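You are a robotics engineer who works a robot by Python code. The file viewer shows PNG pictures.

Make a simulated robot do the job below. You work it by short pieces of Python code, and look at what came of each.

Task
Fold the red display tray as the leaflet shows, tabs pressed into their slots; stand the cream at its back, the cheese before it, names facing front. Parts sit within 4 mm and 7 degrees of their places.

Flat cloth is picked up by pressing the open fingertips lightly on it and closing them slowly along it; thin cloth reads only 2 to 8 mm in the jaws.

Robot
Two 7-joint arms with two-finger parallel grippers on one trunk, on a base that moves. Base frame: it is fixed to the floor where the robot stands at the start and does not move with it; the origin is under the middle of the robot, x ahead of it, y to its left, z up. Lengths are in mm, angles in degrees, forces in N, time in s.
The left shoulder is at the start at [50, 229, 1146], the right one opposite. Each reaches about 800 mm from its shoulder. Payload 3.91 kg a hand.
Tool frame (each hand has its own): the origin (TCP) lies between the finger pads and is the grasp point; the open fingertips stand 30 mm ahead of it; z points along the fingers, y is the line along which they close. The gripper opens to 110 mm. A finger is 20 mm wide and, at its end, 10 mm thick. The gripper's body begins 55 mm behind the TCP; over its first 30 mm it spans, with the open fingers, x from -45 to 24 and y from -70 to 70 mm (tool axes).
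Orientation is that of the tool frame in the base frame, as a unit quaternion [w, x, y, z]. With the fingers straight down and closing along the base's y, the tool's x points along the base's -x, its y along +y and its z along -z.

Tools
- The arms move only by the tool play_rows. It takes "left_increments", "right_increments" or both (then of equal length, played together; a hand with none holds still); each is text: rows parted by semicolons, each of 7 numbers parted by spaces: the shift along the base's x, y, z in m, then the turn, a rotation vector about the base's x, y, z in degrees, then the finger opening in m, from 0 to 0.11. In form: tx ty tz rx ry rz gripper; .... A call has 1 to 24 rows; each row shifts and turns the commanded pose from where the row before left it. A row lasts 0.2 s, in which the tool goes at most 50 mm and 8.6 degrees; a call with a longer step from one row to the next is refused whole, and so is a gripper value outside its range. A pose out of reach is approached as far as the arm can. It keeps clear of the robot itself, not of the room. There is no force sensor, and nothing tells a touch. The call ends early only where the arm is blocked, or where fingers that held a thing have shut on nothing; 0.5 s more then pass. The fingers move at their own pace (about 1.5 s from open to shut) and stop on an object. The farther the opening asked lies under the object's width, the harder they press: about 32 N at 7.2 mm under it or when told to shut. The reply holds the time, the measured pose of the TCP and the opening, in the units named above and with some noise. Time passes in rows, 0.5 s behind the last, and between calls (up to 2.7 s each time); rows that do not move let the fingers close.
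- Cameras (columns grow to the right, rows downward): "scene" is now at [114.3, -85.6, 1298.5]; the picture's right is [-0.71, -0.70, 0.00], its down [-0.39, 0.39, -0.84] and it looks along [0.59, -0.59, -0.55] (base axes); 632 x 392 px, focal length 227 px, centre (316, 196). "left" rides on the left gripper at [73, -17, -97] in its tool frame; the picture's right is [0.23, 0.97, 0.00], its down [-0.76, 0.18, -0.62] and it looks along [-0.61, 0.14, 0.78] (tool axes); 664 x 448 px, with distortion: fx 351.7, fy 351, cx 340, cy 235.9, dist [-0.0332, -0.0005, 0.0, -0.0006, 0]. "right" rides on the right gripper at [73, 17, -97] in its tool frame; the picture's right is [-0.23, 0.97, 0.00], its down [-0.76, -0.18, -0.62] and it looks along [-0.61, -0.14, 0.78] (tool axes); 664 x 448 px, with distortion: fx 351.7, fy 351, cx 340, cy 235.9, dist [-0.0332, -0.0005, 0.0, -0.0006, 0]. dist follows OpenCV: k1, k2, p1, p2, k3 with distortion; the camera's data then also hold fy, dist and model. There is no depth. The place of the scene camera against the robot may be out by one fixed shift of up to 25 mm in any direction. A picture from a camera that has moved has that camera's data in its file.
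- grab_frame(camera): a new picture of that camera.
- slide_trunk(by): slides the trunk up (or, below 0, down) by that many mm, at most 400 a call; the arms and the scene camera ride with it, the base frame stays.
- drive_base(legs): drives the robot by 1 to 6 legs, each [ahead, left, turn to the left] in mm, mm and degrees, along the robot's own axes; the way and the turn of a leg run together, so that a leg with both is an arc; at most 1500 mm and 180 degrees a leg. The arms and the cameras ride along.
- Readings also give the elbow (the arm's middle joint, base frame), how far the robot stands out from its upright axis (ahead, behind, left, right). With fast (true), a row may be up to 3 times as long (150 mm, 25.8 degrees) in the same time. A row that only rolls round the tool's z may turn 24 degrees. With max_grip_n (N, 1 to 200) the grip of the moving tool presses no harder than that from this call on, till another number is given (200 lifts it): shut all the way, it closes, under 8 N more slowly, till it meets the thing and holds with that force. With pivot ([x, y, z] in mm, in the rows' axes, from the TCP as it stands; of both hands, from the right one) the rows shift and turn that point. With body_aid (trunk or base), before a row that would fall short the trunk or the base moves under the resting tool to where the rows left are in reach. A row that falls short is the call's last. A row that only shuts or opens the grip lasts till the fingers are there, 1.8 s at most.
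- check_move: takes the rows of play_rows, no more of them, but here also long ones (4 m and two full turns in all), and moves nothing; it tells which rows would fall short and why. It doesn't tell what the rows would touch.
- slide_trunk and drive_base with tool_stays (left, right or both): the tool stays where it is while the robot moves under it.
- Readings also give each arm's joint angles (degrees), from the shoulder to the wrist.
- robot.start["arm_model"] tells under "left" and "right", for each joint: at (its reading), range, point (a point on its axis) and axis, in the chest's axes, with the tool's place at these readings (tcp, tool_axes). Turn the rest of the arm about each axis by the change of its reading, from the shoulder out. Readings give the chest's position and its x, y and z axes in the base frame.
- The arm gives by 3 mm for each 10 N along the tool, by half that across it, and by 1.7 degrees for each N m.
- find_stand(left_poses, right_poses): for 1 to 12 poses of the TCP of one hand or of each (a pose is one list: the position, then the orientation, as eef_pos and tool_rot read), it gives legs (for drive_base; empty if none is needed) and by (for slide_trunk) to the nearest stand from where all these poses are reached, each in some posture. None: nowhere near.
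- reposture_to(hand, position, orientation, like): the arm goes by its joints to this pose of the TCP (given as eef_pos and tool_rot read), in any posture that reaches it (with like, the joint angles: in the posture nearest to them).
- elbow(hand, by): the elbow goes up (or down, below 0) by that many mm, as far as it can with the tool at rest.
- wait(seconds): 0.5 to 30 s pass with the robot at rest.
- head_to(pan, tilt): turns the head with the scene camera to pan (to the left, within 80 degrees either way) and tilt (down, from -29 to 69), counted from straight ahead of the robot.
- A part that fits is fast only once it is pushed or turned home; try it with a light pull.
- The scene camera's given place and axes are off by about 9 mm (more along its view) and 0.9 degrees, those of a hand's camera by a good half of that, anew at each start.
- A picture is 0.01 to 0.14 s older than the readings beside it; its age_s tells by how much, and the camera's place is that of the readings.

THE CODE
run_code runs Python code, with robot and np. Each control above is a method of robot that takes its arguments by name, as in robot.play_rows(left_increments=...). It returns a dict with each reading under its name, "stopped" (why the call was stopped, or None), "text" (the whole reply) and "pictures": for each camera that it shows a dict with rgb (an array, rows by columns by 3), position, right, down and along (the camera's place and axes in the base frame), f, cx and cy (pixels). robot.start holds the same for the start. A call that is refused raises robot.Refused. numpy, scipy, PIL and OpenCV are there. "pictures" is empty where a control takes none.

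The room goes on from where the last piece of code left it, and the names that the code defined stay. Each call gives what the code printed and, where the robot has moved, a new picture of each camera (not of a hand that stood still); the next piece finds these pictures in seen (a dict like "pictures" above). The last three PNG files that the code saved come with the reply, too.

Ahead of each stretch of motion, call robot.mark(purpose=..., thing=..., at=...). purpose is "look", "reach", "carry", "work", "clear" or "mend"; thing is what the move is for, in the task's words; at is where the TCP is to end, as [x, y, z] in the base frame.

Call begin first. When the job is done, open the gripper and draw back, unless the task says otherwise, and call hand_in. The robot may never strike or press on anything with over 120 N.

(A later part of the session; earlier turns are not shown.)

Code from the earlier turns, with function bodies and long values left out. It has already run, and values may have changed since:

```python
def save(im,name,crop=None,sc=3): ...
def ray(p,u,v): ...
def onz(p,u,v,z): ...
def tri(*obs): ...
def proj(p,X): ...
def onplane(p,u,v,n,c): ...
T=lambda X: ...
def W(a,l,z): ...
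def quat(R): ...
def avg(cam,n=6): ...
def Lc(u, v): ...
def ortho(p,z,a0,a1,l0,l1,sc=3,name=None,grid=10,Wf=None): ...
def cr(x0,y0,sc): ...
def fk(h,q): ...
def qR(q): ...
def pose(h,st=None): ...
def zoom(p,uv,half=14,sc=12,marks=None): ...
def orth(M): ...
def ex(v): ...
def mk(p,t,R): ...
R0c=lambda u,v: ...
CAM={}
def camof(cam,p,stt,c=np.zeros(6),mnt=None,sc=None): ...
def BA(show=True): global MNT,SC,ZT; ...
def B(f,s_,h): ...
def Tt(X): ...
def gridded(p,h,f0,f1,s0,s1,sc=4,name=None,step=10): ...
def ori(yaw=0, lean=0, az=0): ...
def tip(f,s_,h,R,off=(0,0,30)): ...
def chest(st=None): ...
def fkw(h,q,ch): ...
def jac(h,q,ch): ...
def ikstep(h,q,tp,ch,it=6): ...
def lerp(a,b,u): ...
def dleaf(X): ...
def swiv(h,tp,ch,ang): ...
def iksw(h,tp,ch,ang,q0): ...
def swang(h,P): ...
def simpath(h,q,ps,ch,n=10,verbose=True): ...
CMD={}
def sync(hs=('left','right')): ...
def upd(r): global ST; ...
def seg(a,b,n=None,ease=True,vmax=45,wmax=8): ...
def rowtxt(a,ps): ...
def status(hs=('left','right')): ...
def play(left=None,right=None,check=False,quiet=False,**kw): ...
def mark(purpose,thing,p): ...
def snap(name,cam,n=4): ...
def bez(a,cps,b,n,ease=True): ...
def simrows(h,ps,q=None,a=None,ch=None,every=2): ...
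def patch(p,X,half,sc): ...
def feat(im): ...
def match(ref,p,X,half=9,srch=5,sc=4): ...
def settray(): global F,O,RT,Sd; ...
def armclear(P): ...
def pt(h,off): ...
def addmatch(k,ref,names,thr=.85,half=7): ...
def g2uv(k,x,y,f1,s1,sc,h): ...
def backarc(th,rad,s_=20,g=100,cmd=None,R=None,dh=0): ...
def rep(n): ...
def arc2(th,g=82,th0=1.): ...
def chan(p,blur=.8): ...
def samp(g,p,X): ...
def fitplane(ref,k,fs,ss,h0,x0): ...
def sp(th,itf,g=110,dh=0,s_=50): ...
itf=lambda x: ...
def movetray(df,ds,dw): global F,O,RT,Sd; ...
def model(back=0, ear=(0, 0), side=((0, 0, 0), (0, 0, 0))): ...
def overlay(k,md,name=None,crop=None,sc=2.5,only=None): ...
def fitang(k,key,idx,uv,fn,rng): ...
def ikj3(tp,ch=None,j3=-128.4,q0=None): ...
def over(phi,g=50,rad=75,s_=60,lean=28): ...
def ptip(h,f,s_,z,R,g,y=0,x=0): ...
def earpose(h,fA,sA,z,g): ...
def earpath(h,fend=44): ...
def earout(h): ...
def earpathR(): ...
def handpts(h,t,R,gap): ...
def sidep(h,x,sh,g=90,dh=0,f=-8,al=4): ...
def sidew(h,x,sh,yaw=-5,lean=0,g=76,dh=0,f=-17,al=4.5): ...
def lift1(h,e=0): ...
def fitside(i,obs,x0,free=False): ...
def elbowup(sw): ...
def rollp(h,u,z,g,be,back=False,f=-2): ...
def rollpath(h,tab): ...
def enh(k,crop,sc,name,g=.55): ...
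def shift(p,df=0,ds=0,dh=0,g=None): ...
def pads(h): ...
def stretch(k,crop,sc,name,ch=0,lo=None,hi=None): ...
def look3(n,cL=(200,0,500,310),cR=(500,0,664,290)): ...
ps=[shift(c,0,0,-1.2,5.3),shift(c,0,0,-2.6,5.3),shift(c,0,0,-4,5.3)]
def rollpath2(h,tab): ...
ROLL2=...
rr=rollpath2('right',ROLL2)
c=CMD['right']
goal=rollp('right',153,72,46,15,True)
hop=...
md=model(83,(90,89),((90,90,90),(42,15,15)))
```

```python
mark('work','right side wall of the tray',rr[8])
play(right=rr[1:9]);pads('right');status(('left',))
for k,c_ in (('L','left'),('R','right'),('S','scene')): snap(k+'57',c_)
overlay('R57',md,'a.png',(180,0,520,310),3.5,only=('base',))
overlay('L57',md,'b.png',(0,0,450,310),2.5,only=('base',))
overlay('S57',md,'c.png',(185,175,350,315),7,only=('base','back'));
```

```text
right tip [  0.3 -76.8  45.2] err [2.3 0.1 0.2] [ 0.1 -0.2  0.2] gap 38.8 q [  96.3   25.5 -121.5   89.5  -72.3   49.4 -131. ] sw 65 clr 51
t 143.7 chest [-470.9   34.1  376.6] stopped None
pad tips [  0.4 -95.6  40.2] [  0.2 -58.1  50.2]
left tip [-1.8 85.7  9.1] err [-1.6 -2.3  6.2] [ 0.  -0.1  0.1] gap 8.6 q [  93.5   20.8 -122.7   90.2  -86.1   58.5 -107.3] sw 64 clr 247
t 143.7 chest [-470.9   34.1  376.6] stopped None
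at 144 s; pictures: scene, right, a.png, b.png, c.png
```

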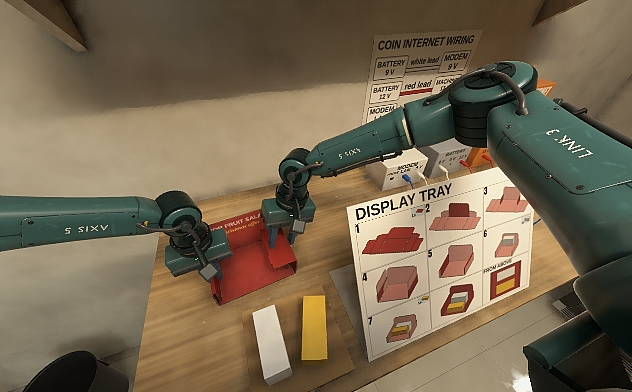

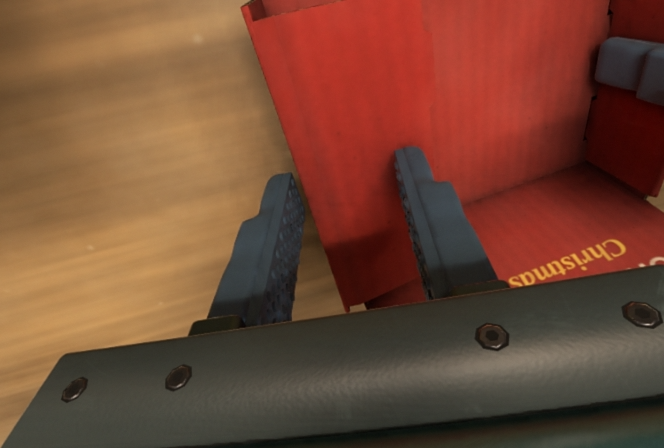

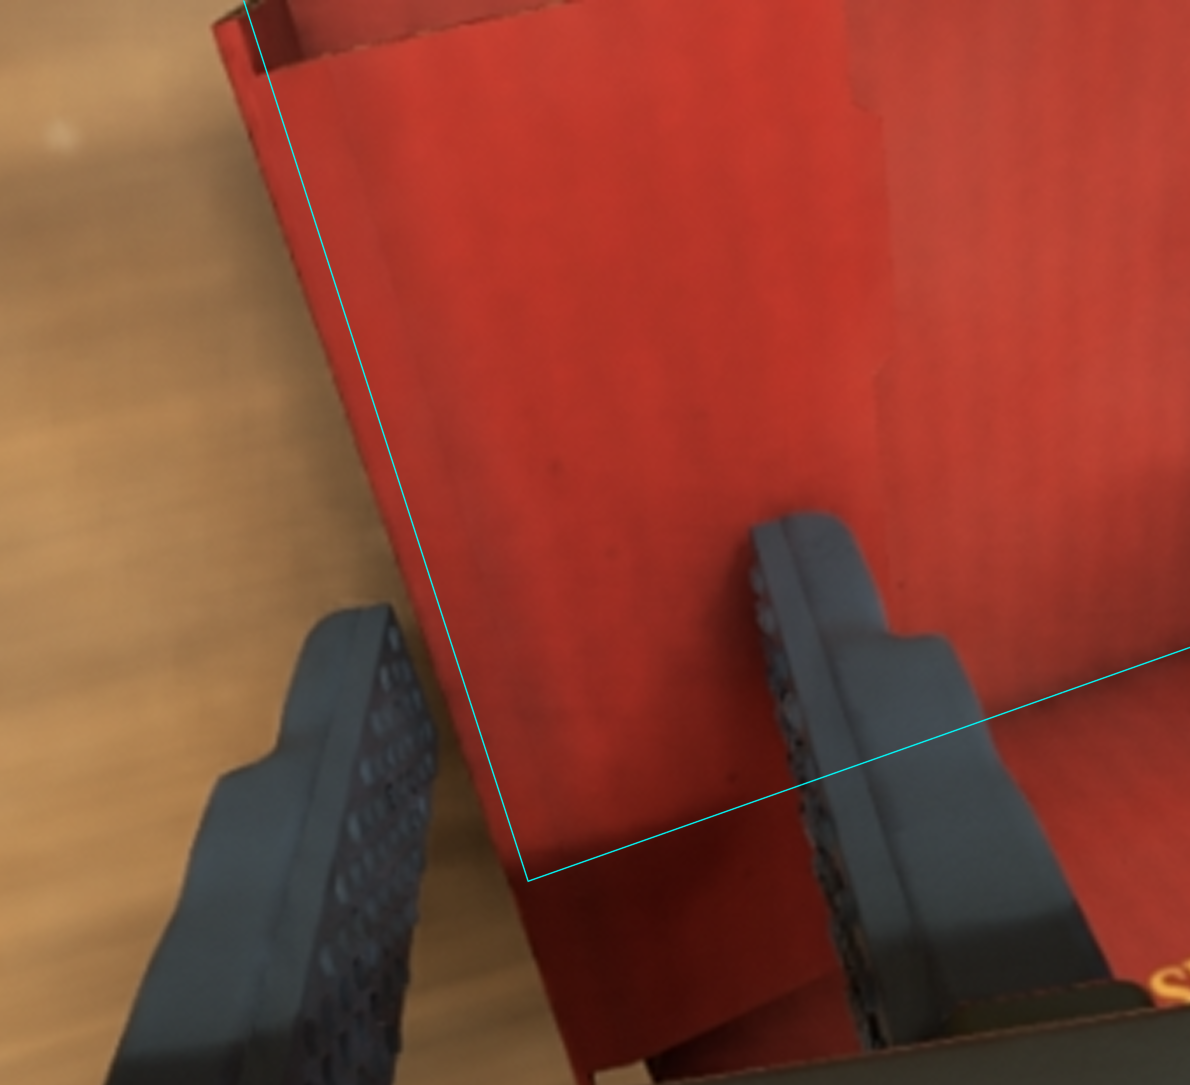

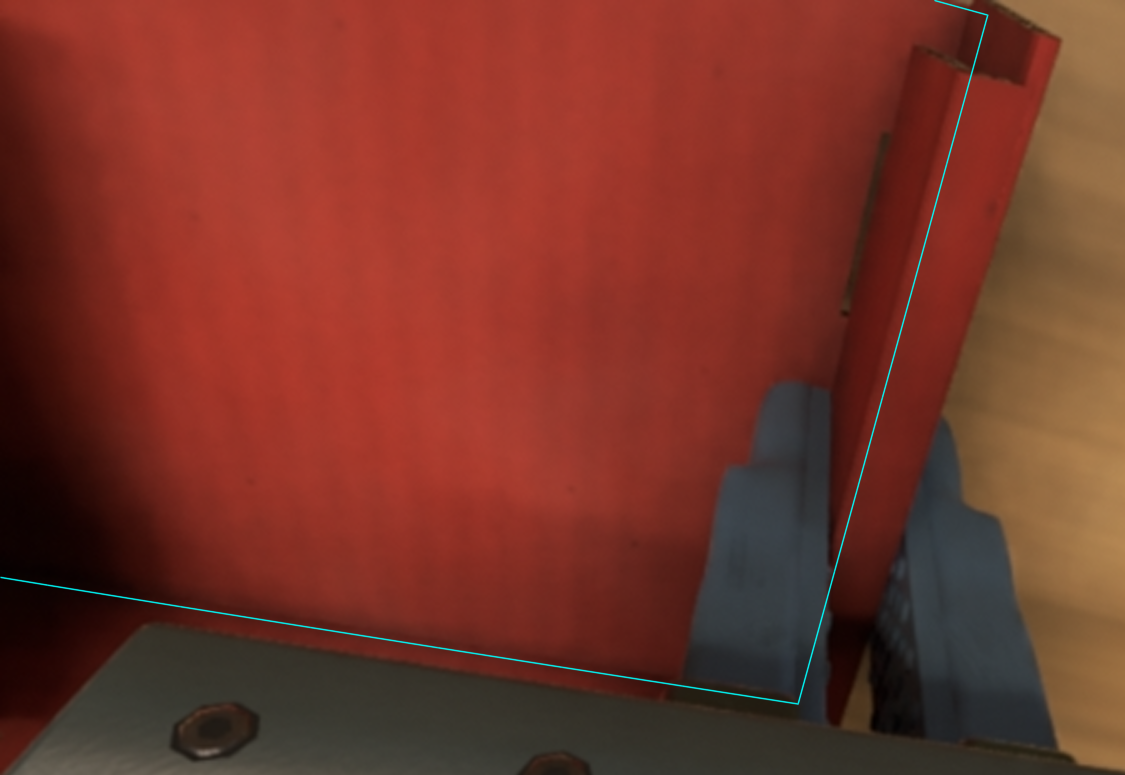

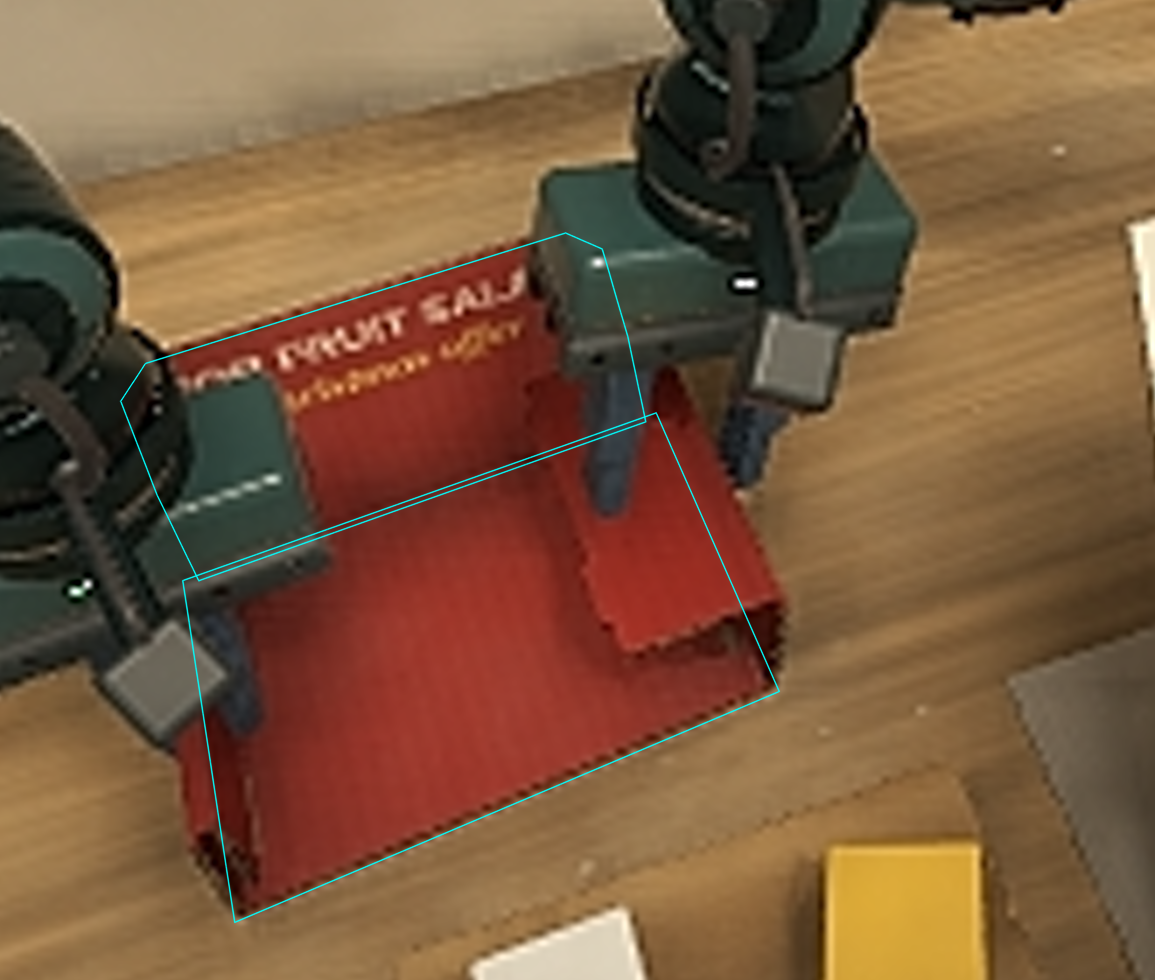

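```python
snap('R57','right',12)
enh('R57',(560,0,664,215),6,'a.png',.5)
c4=cr(180,0,3.5)
for uv in ((256,74),(241,15),(213,27)): print([Tt(onz(CAM['R57'],*c4(*uv),O[2]+h)) for h in (50,53)])
print('crease',Tt(onz(CAM['R57'],*c4(296,40),O[2]+3)),'edge',Tt(onz(CAM['R57'],*c4(852,105),O[2]+48)),Tt(onz(CAM['R57'],*c4(875,375),O[2]+48)))
```

```text
[array([-62.2, -92.8,  50. ]), array([-62.4, -92.9,  53. ])]
[array([-66.4, -92.4,  50. ]), array([-66.5, -92.6,  53. ])]
[array([-66.1, -94.9,  50. ]), array([-66.3, -94.9,  53. ])]
crease [-61.  -85.7   3. ] edge [-46.5 -40.6  48. ] [-20.4 -40.3  48. ]
at 144 s; pictures: a.png
```

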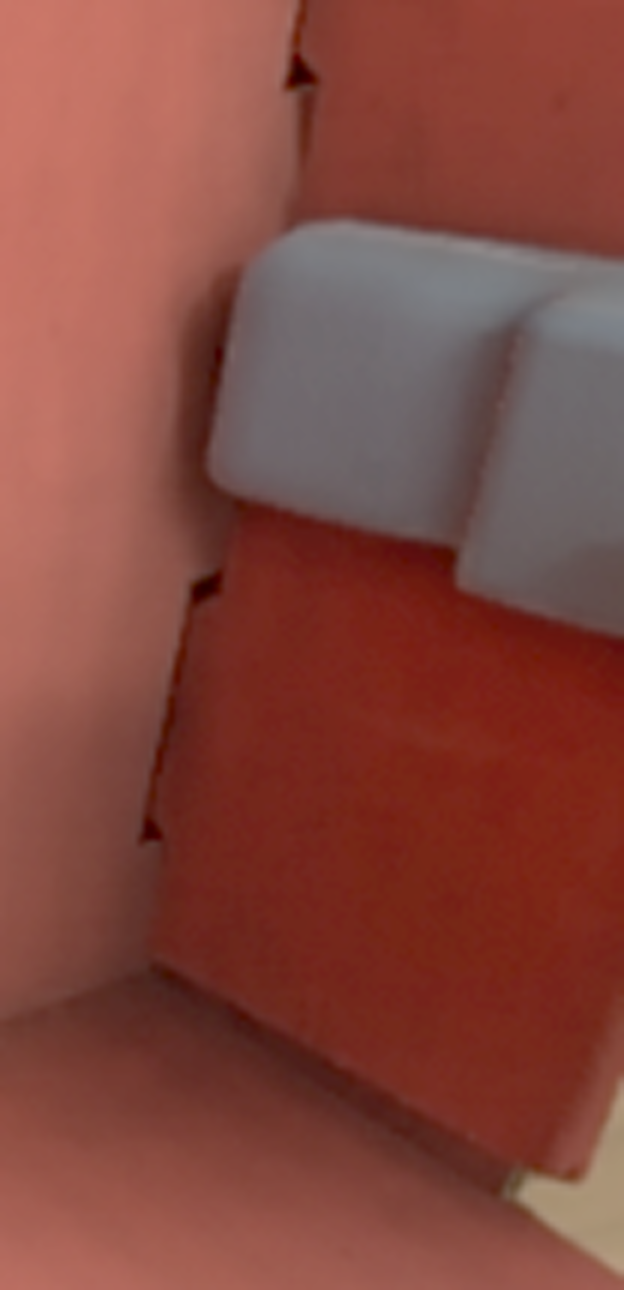

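```python
movetray(.6,.6,0)
rr2=rollpath2('right',[(85,190,200,28.5,15,2),(85.5,200,214,28.5,14,1),(86.5,205,227,28.5,11,.5),(87,205,237,29.5,7,.5),(87.5,205,243,35,3,.5),(88,203,247.5,43,0,.5)])
mark('work','right inner wall of the tray',rr2[-1])
play(right=rr2);pads('right');status(('left',))
for k,c_ in (('L','left'),('R','right'),('S','scene')): snap(k+'58',c_)
overlay('R58',md,'a.png',(180,0,520,310),3.5,only=('base','slot'))
overlay('S58',md,'c.png',(185,175,350,315),7,only=('base','back'));
```

```text
(85, 190, 200) [58.3 41.9] 37.1 15
(85.5, 200, 214) [60.8 34.4] 32.6 14
(86.5, 205, 227) [64.  28.7] 27.8 11
(87, 205, 237) [66.7 24.5] 24.5 7
(87.5, 205, 243) [66.3 17.9] 24.4 3
(88, 203, 247.5) [65.2  9.4] 26.6 0
right tip [ -1.3 -78.9  10.3] err [ 0.7 -1.1  1.4] [ 0.2 -0.2 -0. ] gap 25.5 q [  96.1   13.6 -127.3   84.   -78.5   55.  -120.5] sw 58 clr 47
t 145.3 chest [-471.5   33.6  376.5] stopped None
pad tips [ -1.3 -91.7  10.2] [ -1.3 -66.2  10.3]
left tip [-2.3 85.   9.1] err [-1.5 -2.4  6.2] [ 0.  -0.1  0.1] gap 8.6 q [  93.5   20.8 -122.7   90.2  -86.1   58.5 -107.3] sw 64 clr 247
t 145.3 chest [-471.5   33.6  376.5] stopped None
at 145 s; pictures: scene, right, a.png, c.png
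```

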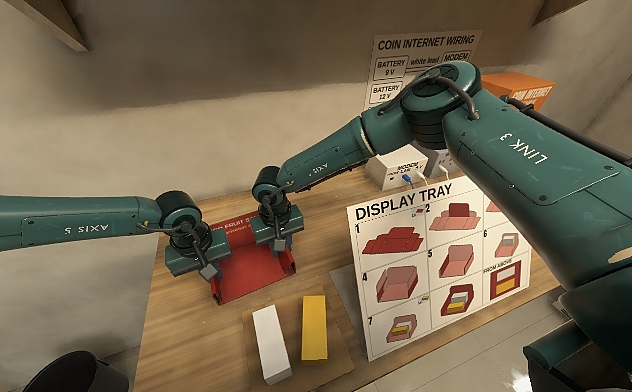

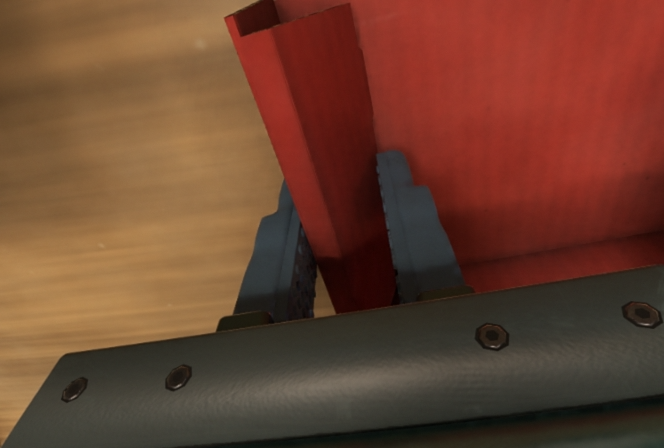

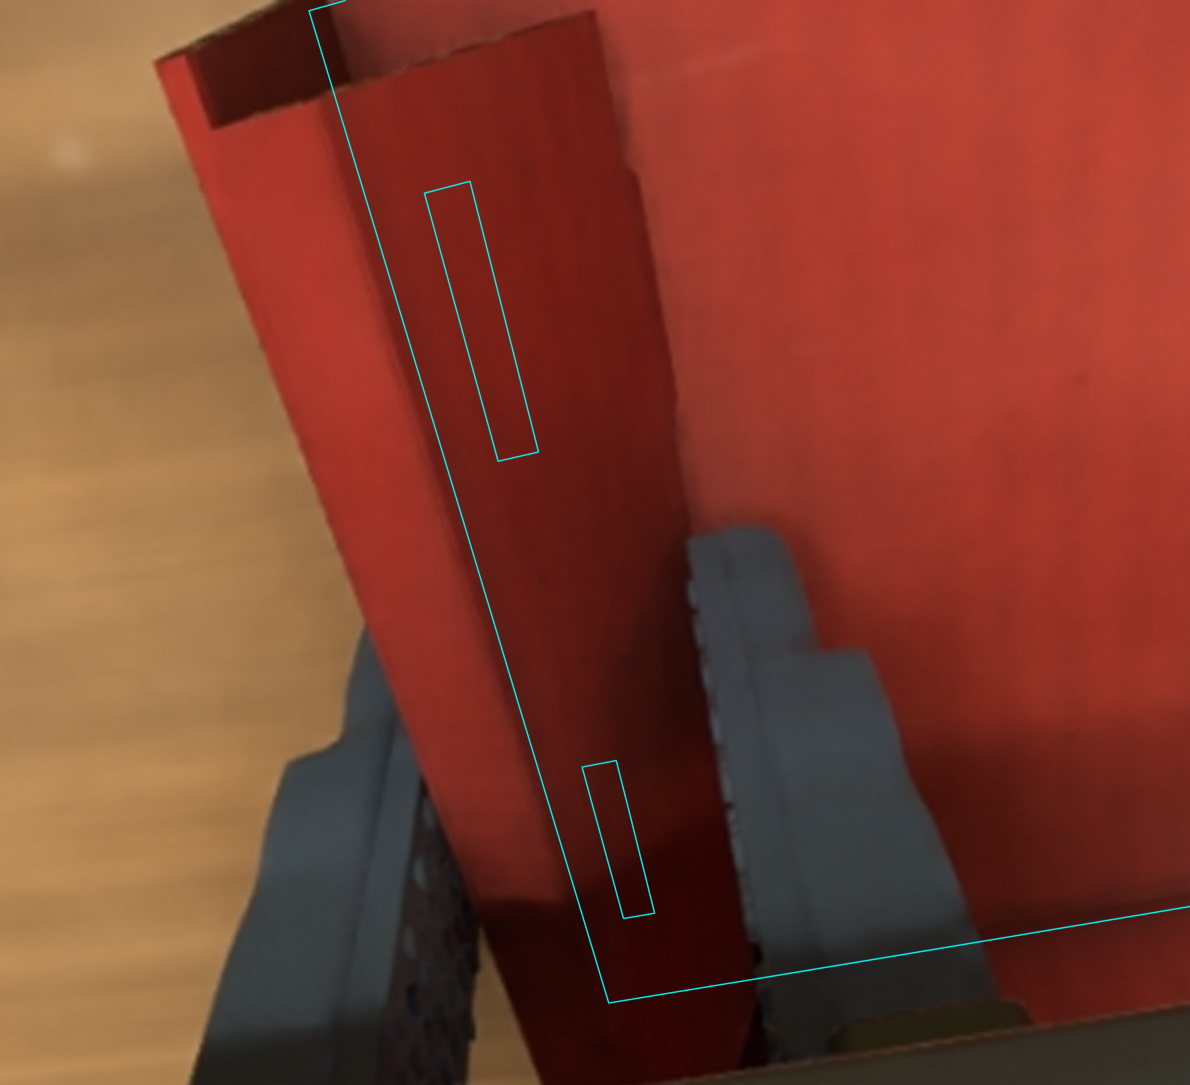

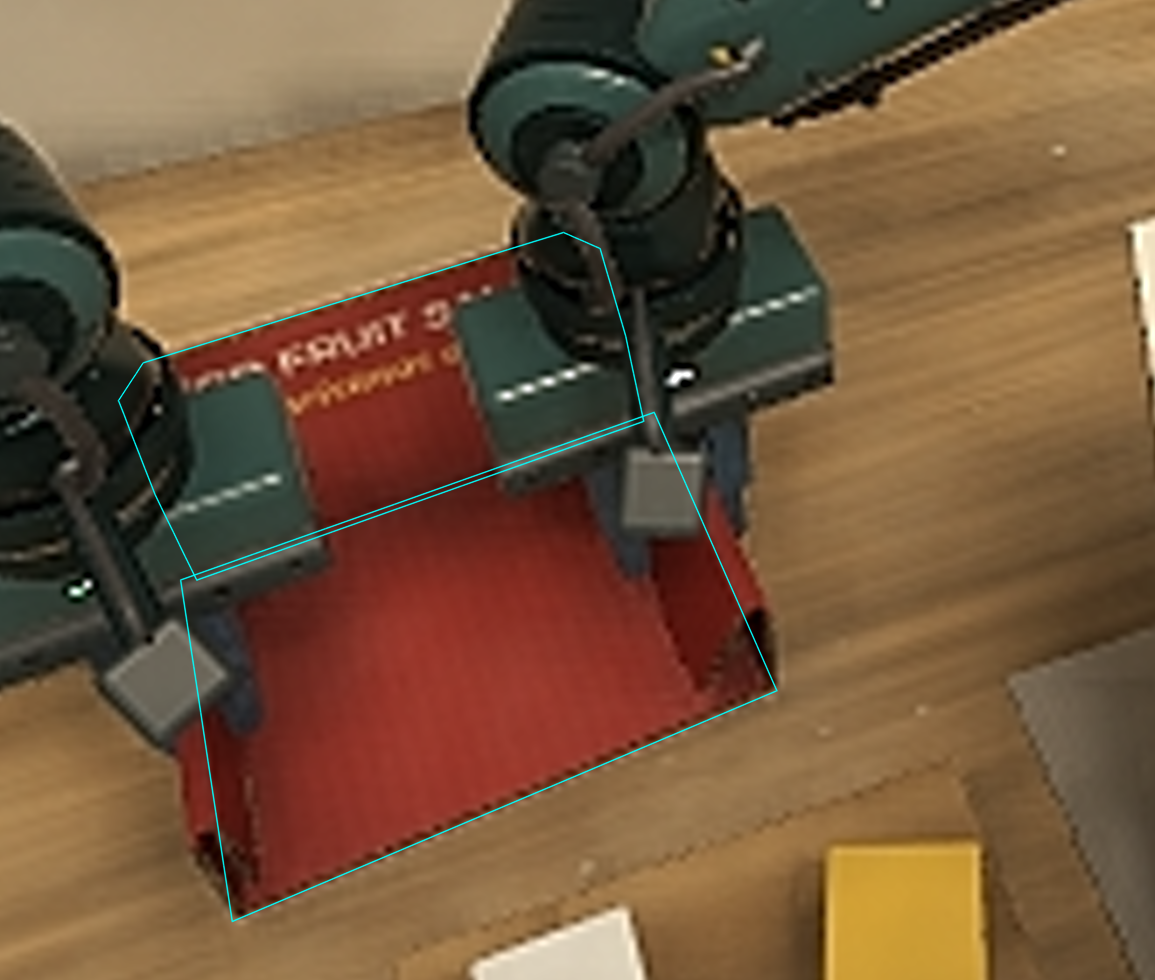

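```python
c=CMD['right'];ps=[shift(c,0,ds,dh,g) for ds,dh,g in ((-1,0,22.5),(-2.2,0,19.4),(-3.4,0,16.3),(-4.6,-.5,13.2),(-5.8,-2,10),(-6.3,-4,10),(-6.3,-5.5,6.8))]
mark('work','tabs of the right inner wall',ps[-1])
play(right=ps);pads('right');status(('left',))
for k,c_ in (('L','left'),('R','right'),('S','scene')): snap(k+'59',c_,8)
enh('R59',(215,0,345,165),8,'a.png',.6)
overlay('S59',md,'c.png',(185,175,350,315),7,only=('base','back'));
```

```text
right tip [ -0.3 -86.2   8.8] err [ 1.7 -2.   5.4] [-0.  -0.5  0.1] gap 9.4 q [  96.    14.4 -127.6   84.3  -79.2   54.8 -120.7] sw 58 clr 46
t 147.3 chest [-472.1   33.7  376.7] stopped None
pad tips [ -0.3 -90.9   8.8] [ -0.3 -81.5   8.8]
left tip [-2.2 85.2  9.1] err [-1.4 -2.3  6.2] [ 0.  -0.1  0.1] gap 8.6 q [  93.5   20.8 -122.7   90.1  -86.1   58.6 -107.5] sw 64 clr 247
t 147.3 chest [-472.1   33.7  376.7] stopped None
at 147 s; pictures: scene, right, a.png, c.png
```

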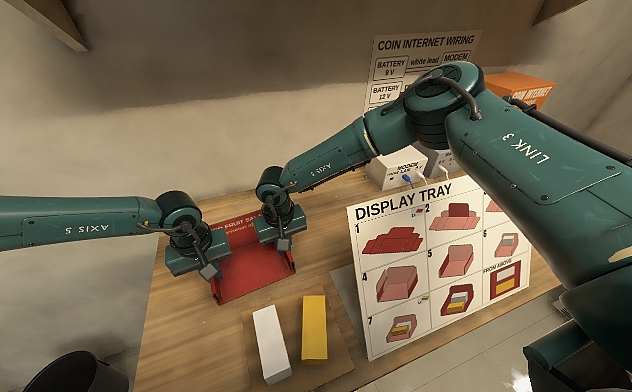

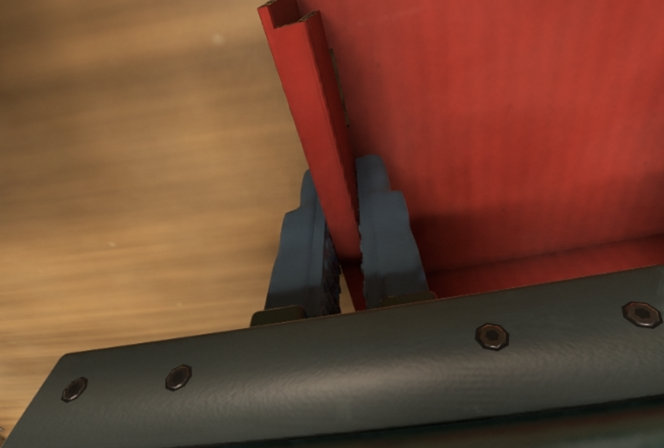

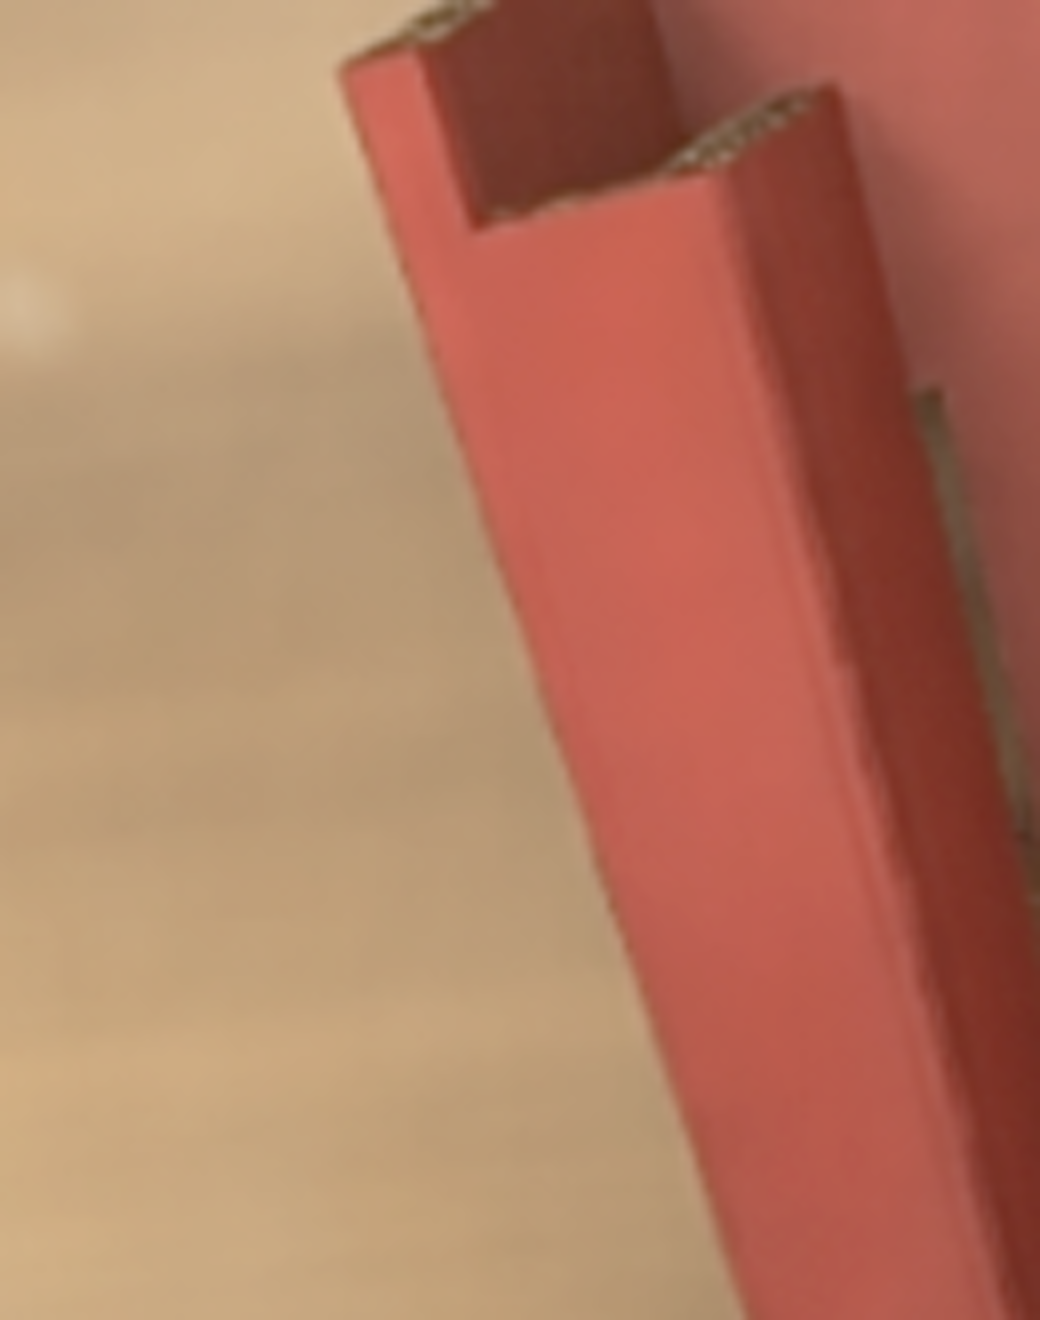

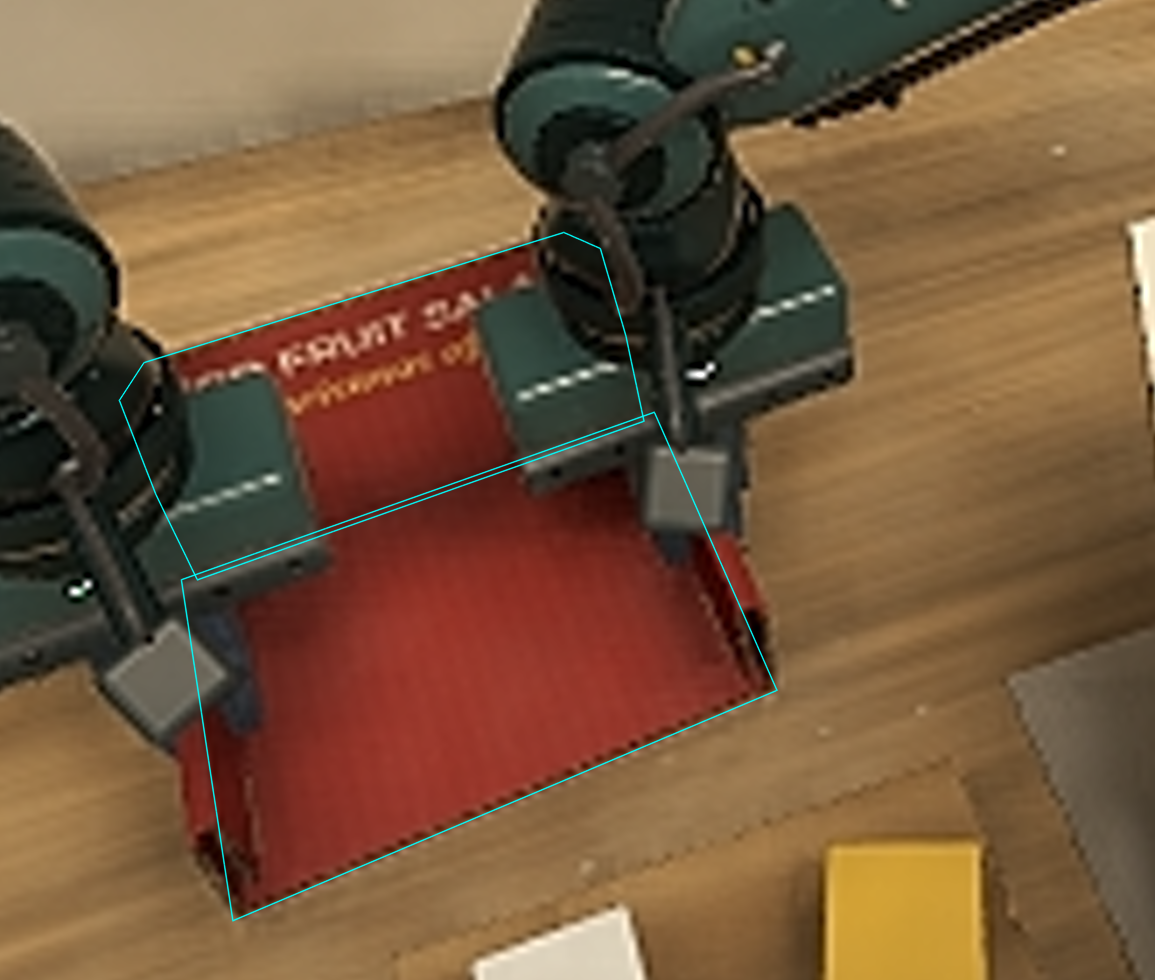

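```python
pl=shift(CMD['left'],0,-2,5,18);pr=shift(CMD['right'],0,-1,5,18)
mark('clear','side walls of the tray',pr)
play(left=[pl,pl],right=[pr,pr]);pads('left');pads('right')
for k,c_ in (('L','left'),('R','right'),('S','scene')): snap(k+'60',c_,8)
enh('L60',(305,0,445,165),7,'a.png',.6)
enh('R60',(235,0,375,165),7,'b.png',.6)
overlay('S60',md,'c.png',(185,175,350,315),7,only=('base','back'));
```

```text
left tip [-2.5 85.5 10.2] err [-1.7  0.   2.3] [ 0.  -0.1  0.1] gap 18.6 q [  93.7   21.  -122.8   90.8  -86.4   58.5 -106.9] sw 64 clr 247
right tip [ -3.2 -85.6   9.1] err [-1.2 -0.4  0.7] [0.1 0.  0.1] gap 18.0 q [  96.2   14.7 -127.5   84.8  -78.9   54.9 -120.7] sw 58 clr 47
t 149.0 chest [-470.2   33.9  376.4] stopped None
pad tips [-2.5 76.2 10.2] [-2.6 94.8 10.2]
pad tips [ -3.2 -94.6   9.1] [ -3.2 -76.6   9.1]
at 149 s; pictures: scene, right, left, a.png, b.png, c.png
```

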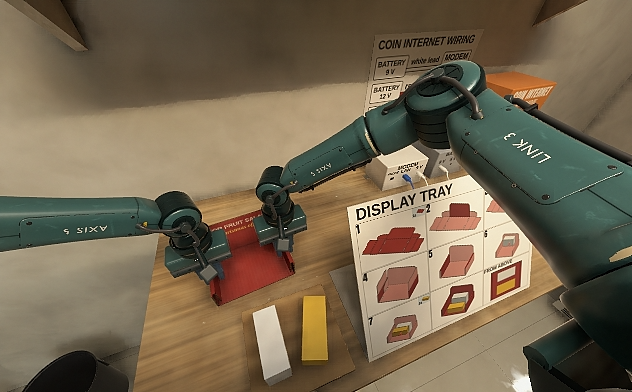

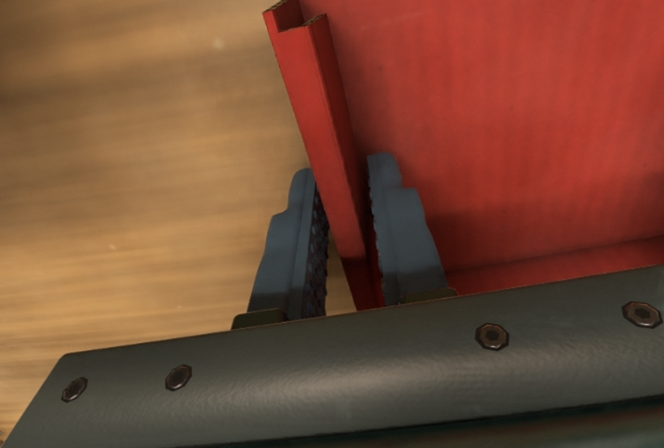

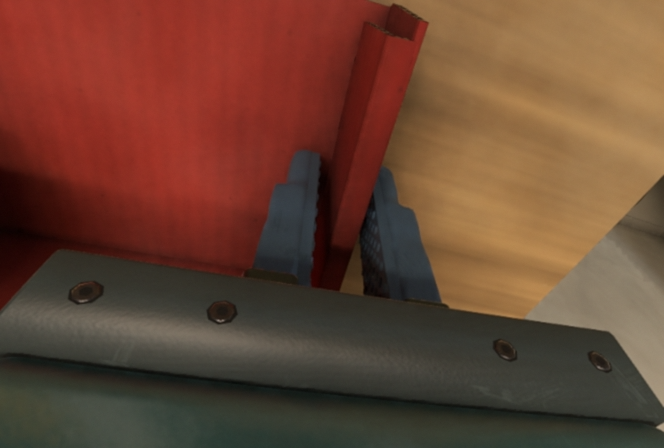

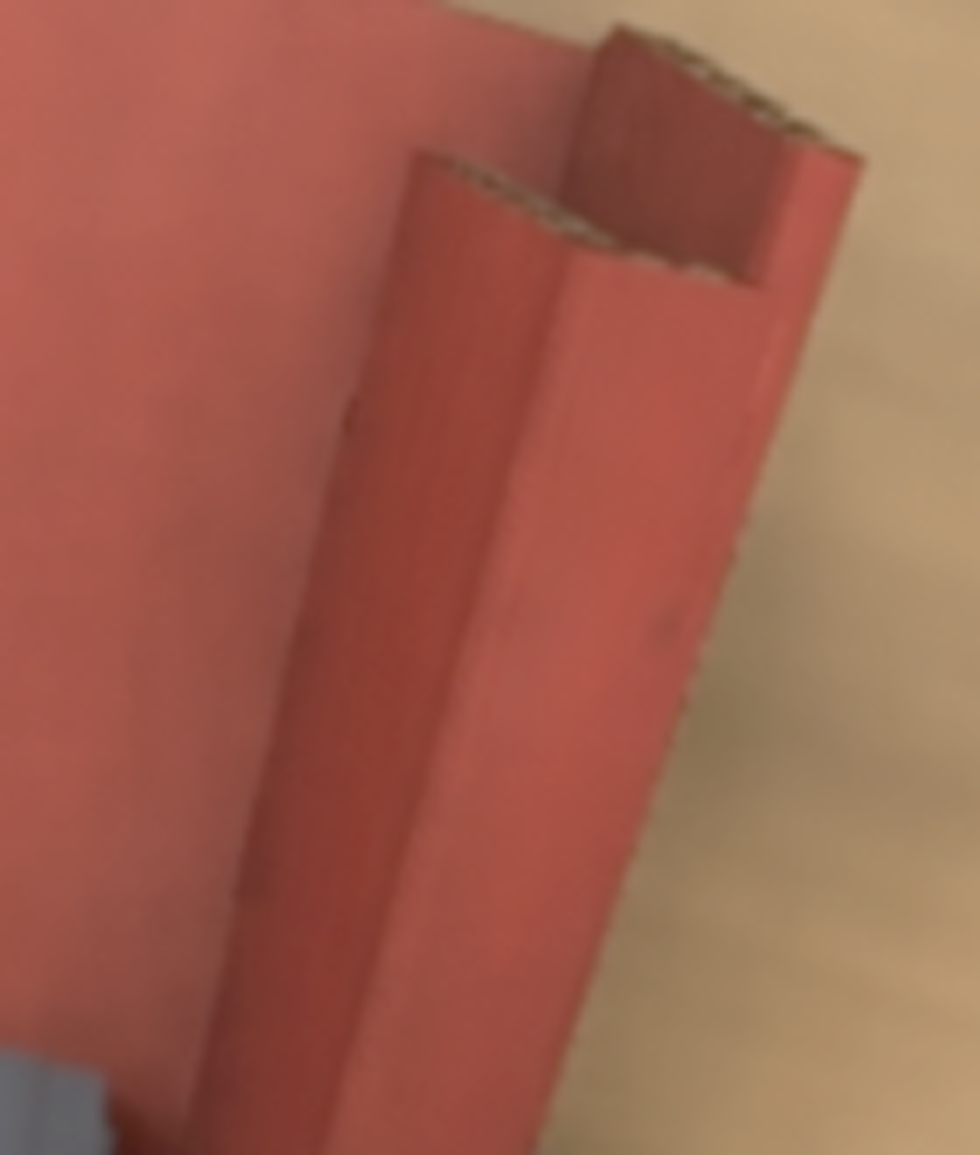

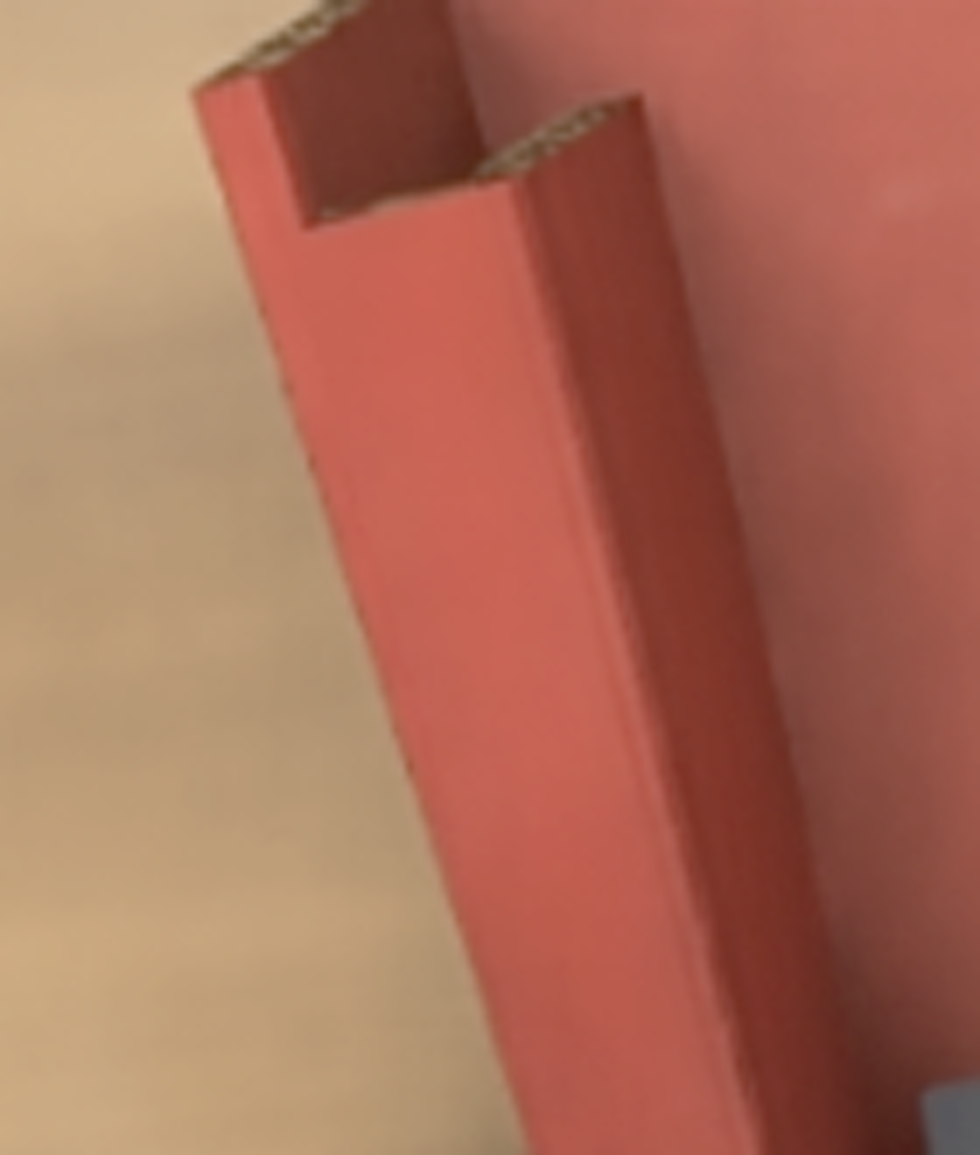

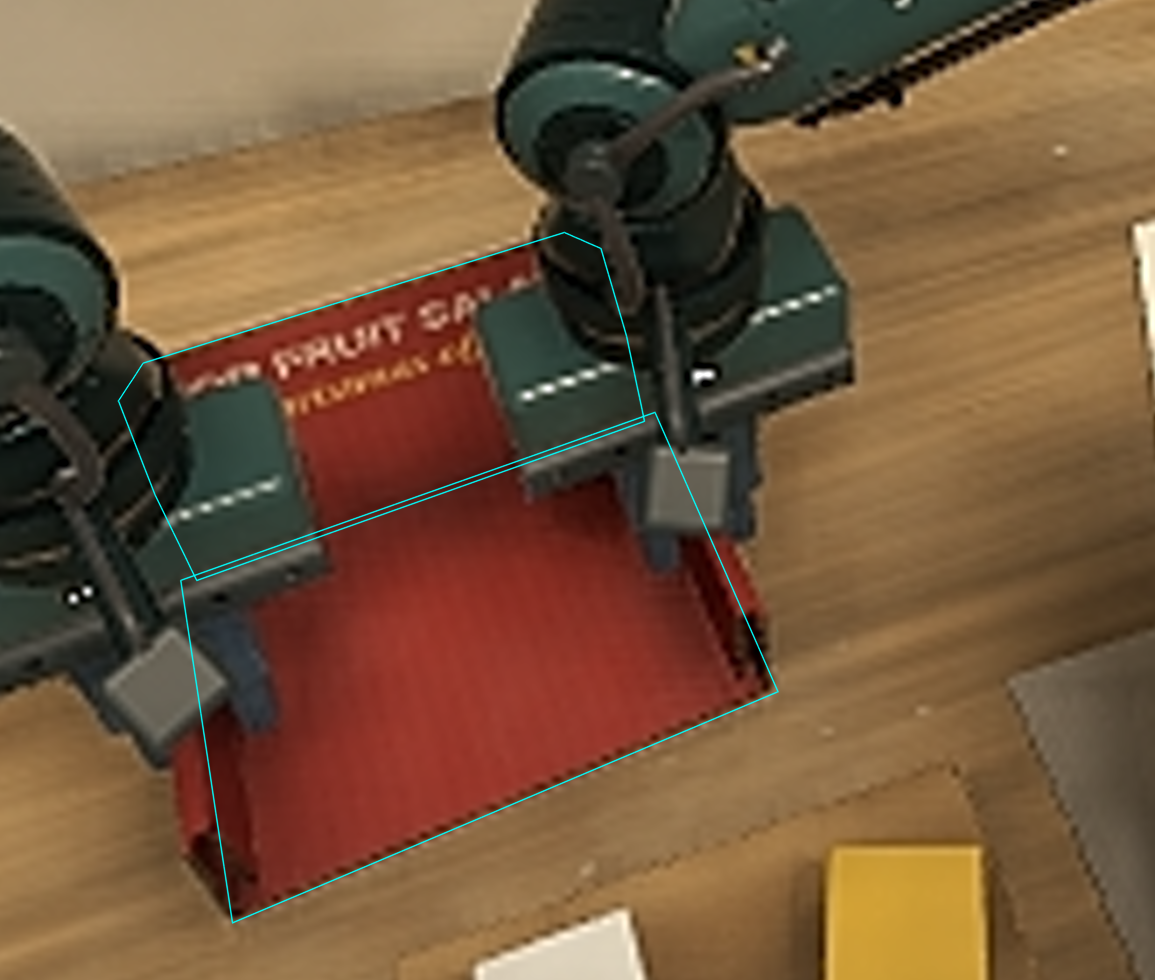

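```python
for k,cc,uvs in (('L60',cr(305,0,7),((565,258),(760,288),(865,160))),('R60',cr(235,0,7),((520,178),(305,228),(193,92)))):
    print(k,[Tt(onz(CAM[k],*cc(*uv),O[2]+h)) for uv,h in zip(uvs,(49.5,51.5,51.5))])
R0=ori(0,0,0)
def topp(h,u,z,f=-2,g=18): return rollp(h,u,z,g,0,f=f)
P={}
for h in ('left','right'):
    a=topp(h,76.5,50);b=topp(h,85,58)
    P[h]=seg(CMD[h],a,3)+[topp(h,78,58),b]
mark('reach','top of the inner walls',P['right'][-1])
play(**P);pads('left');pads('right')
for k,c_ in (('L','left'),('R','right'),('S','scene')): snap(k+'61',c_,8)
enh('L61',(230,0,470,310),4,'a.png',.7)
enh('R61',(210,0,450,310),4,'b.png',.7)
overlay('S61',md,'c.png',(185,175,350,315),7,only=('base','back'));
```

```text
L60 [array([-63.1,  82.5,  49.5]), array([-64. ,  88.7,  51.5]), array([-68.3,  90.7,  51.5])]
R60 [array([-64.4, -81.2,  49.5]), array([-64.8, -87.5,  51.5]), array([-68.9, -89.4,  51.5])]
left tip [-1.9 92.2 56.3] err [-1.7 -0.6  0.8] [-0.1 -0.  -0. ] gap 18.6 q [  98.8   24.2 -120.3   95.   -83.5   62.9 -107.7] sw 65 clr 251
right tip [ -2.  -93.1  57.9] err [0.  0.3 0.4] [0.2 0.  0.1] gap 18.0 q [ 101.5   18.3 -125.    89.2  -76.6   59.2 -121.5] sw 59 clr 68
t 150.5 chest [-470.2   33.9  376.4] stopped None
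pad tips [-1.9 82.9 56.3] [ -1.9 101.5  56.3]
pad tips [  -2.  -102.1   57.8] [ -2.  -84.1  57.9]
at 150 s; pictures: scene, right, left, a.png, b.png, c.png
```

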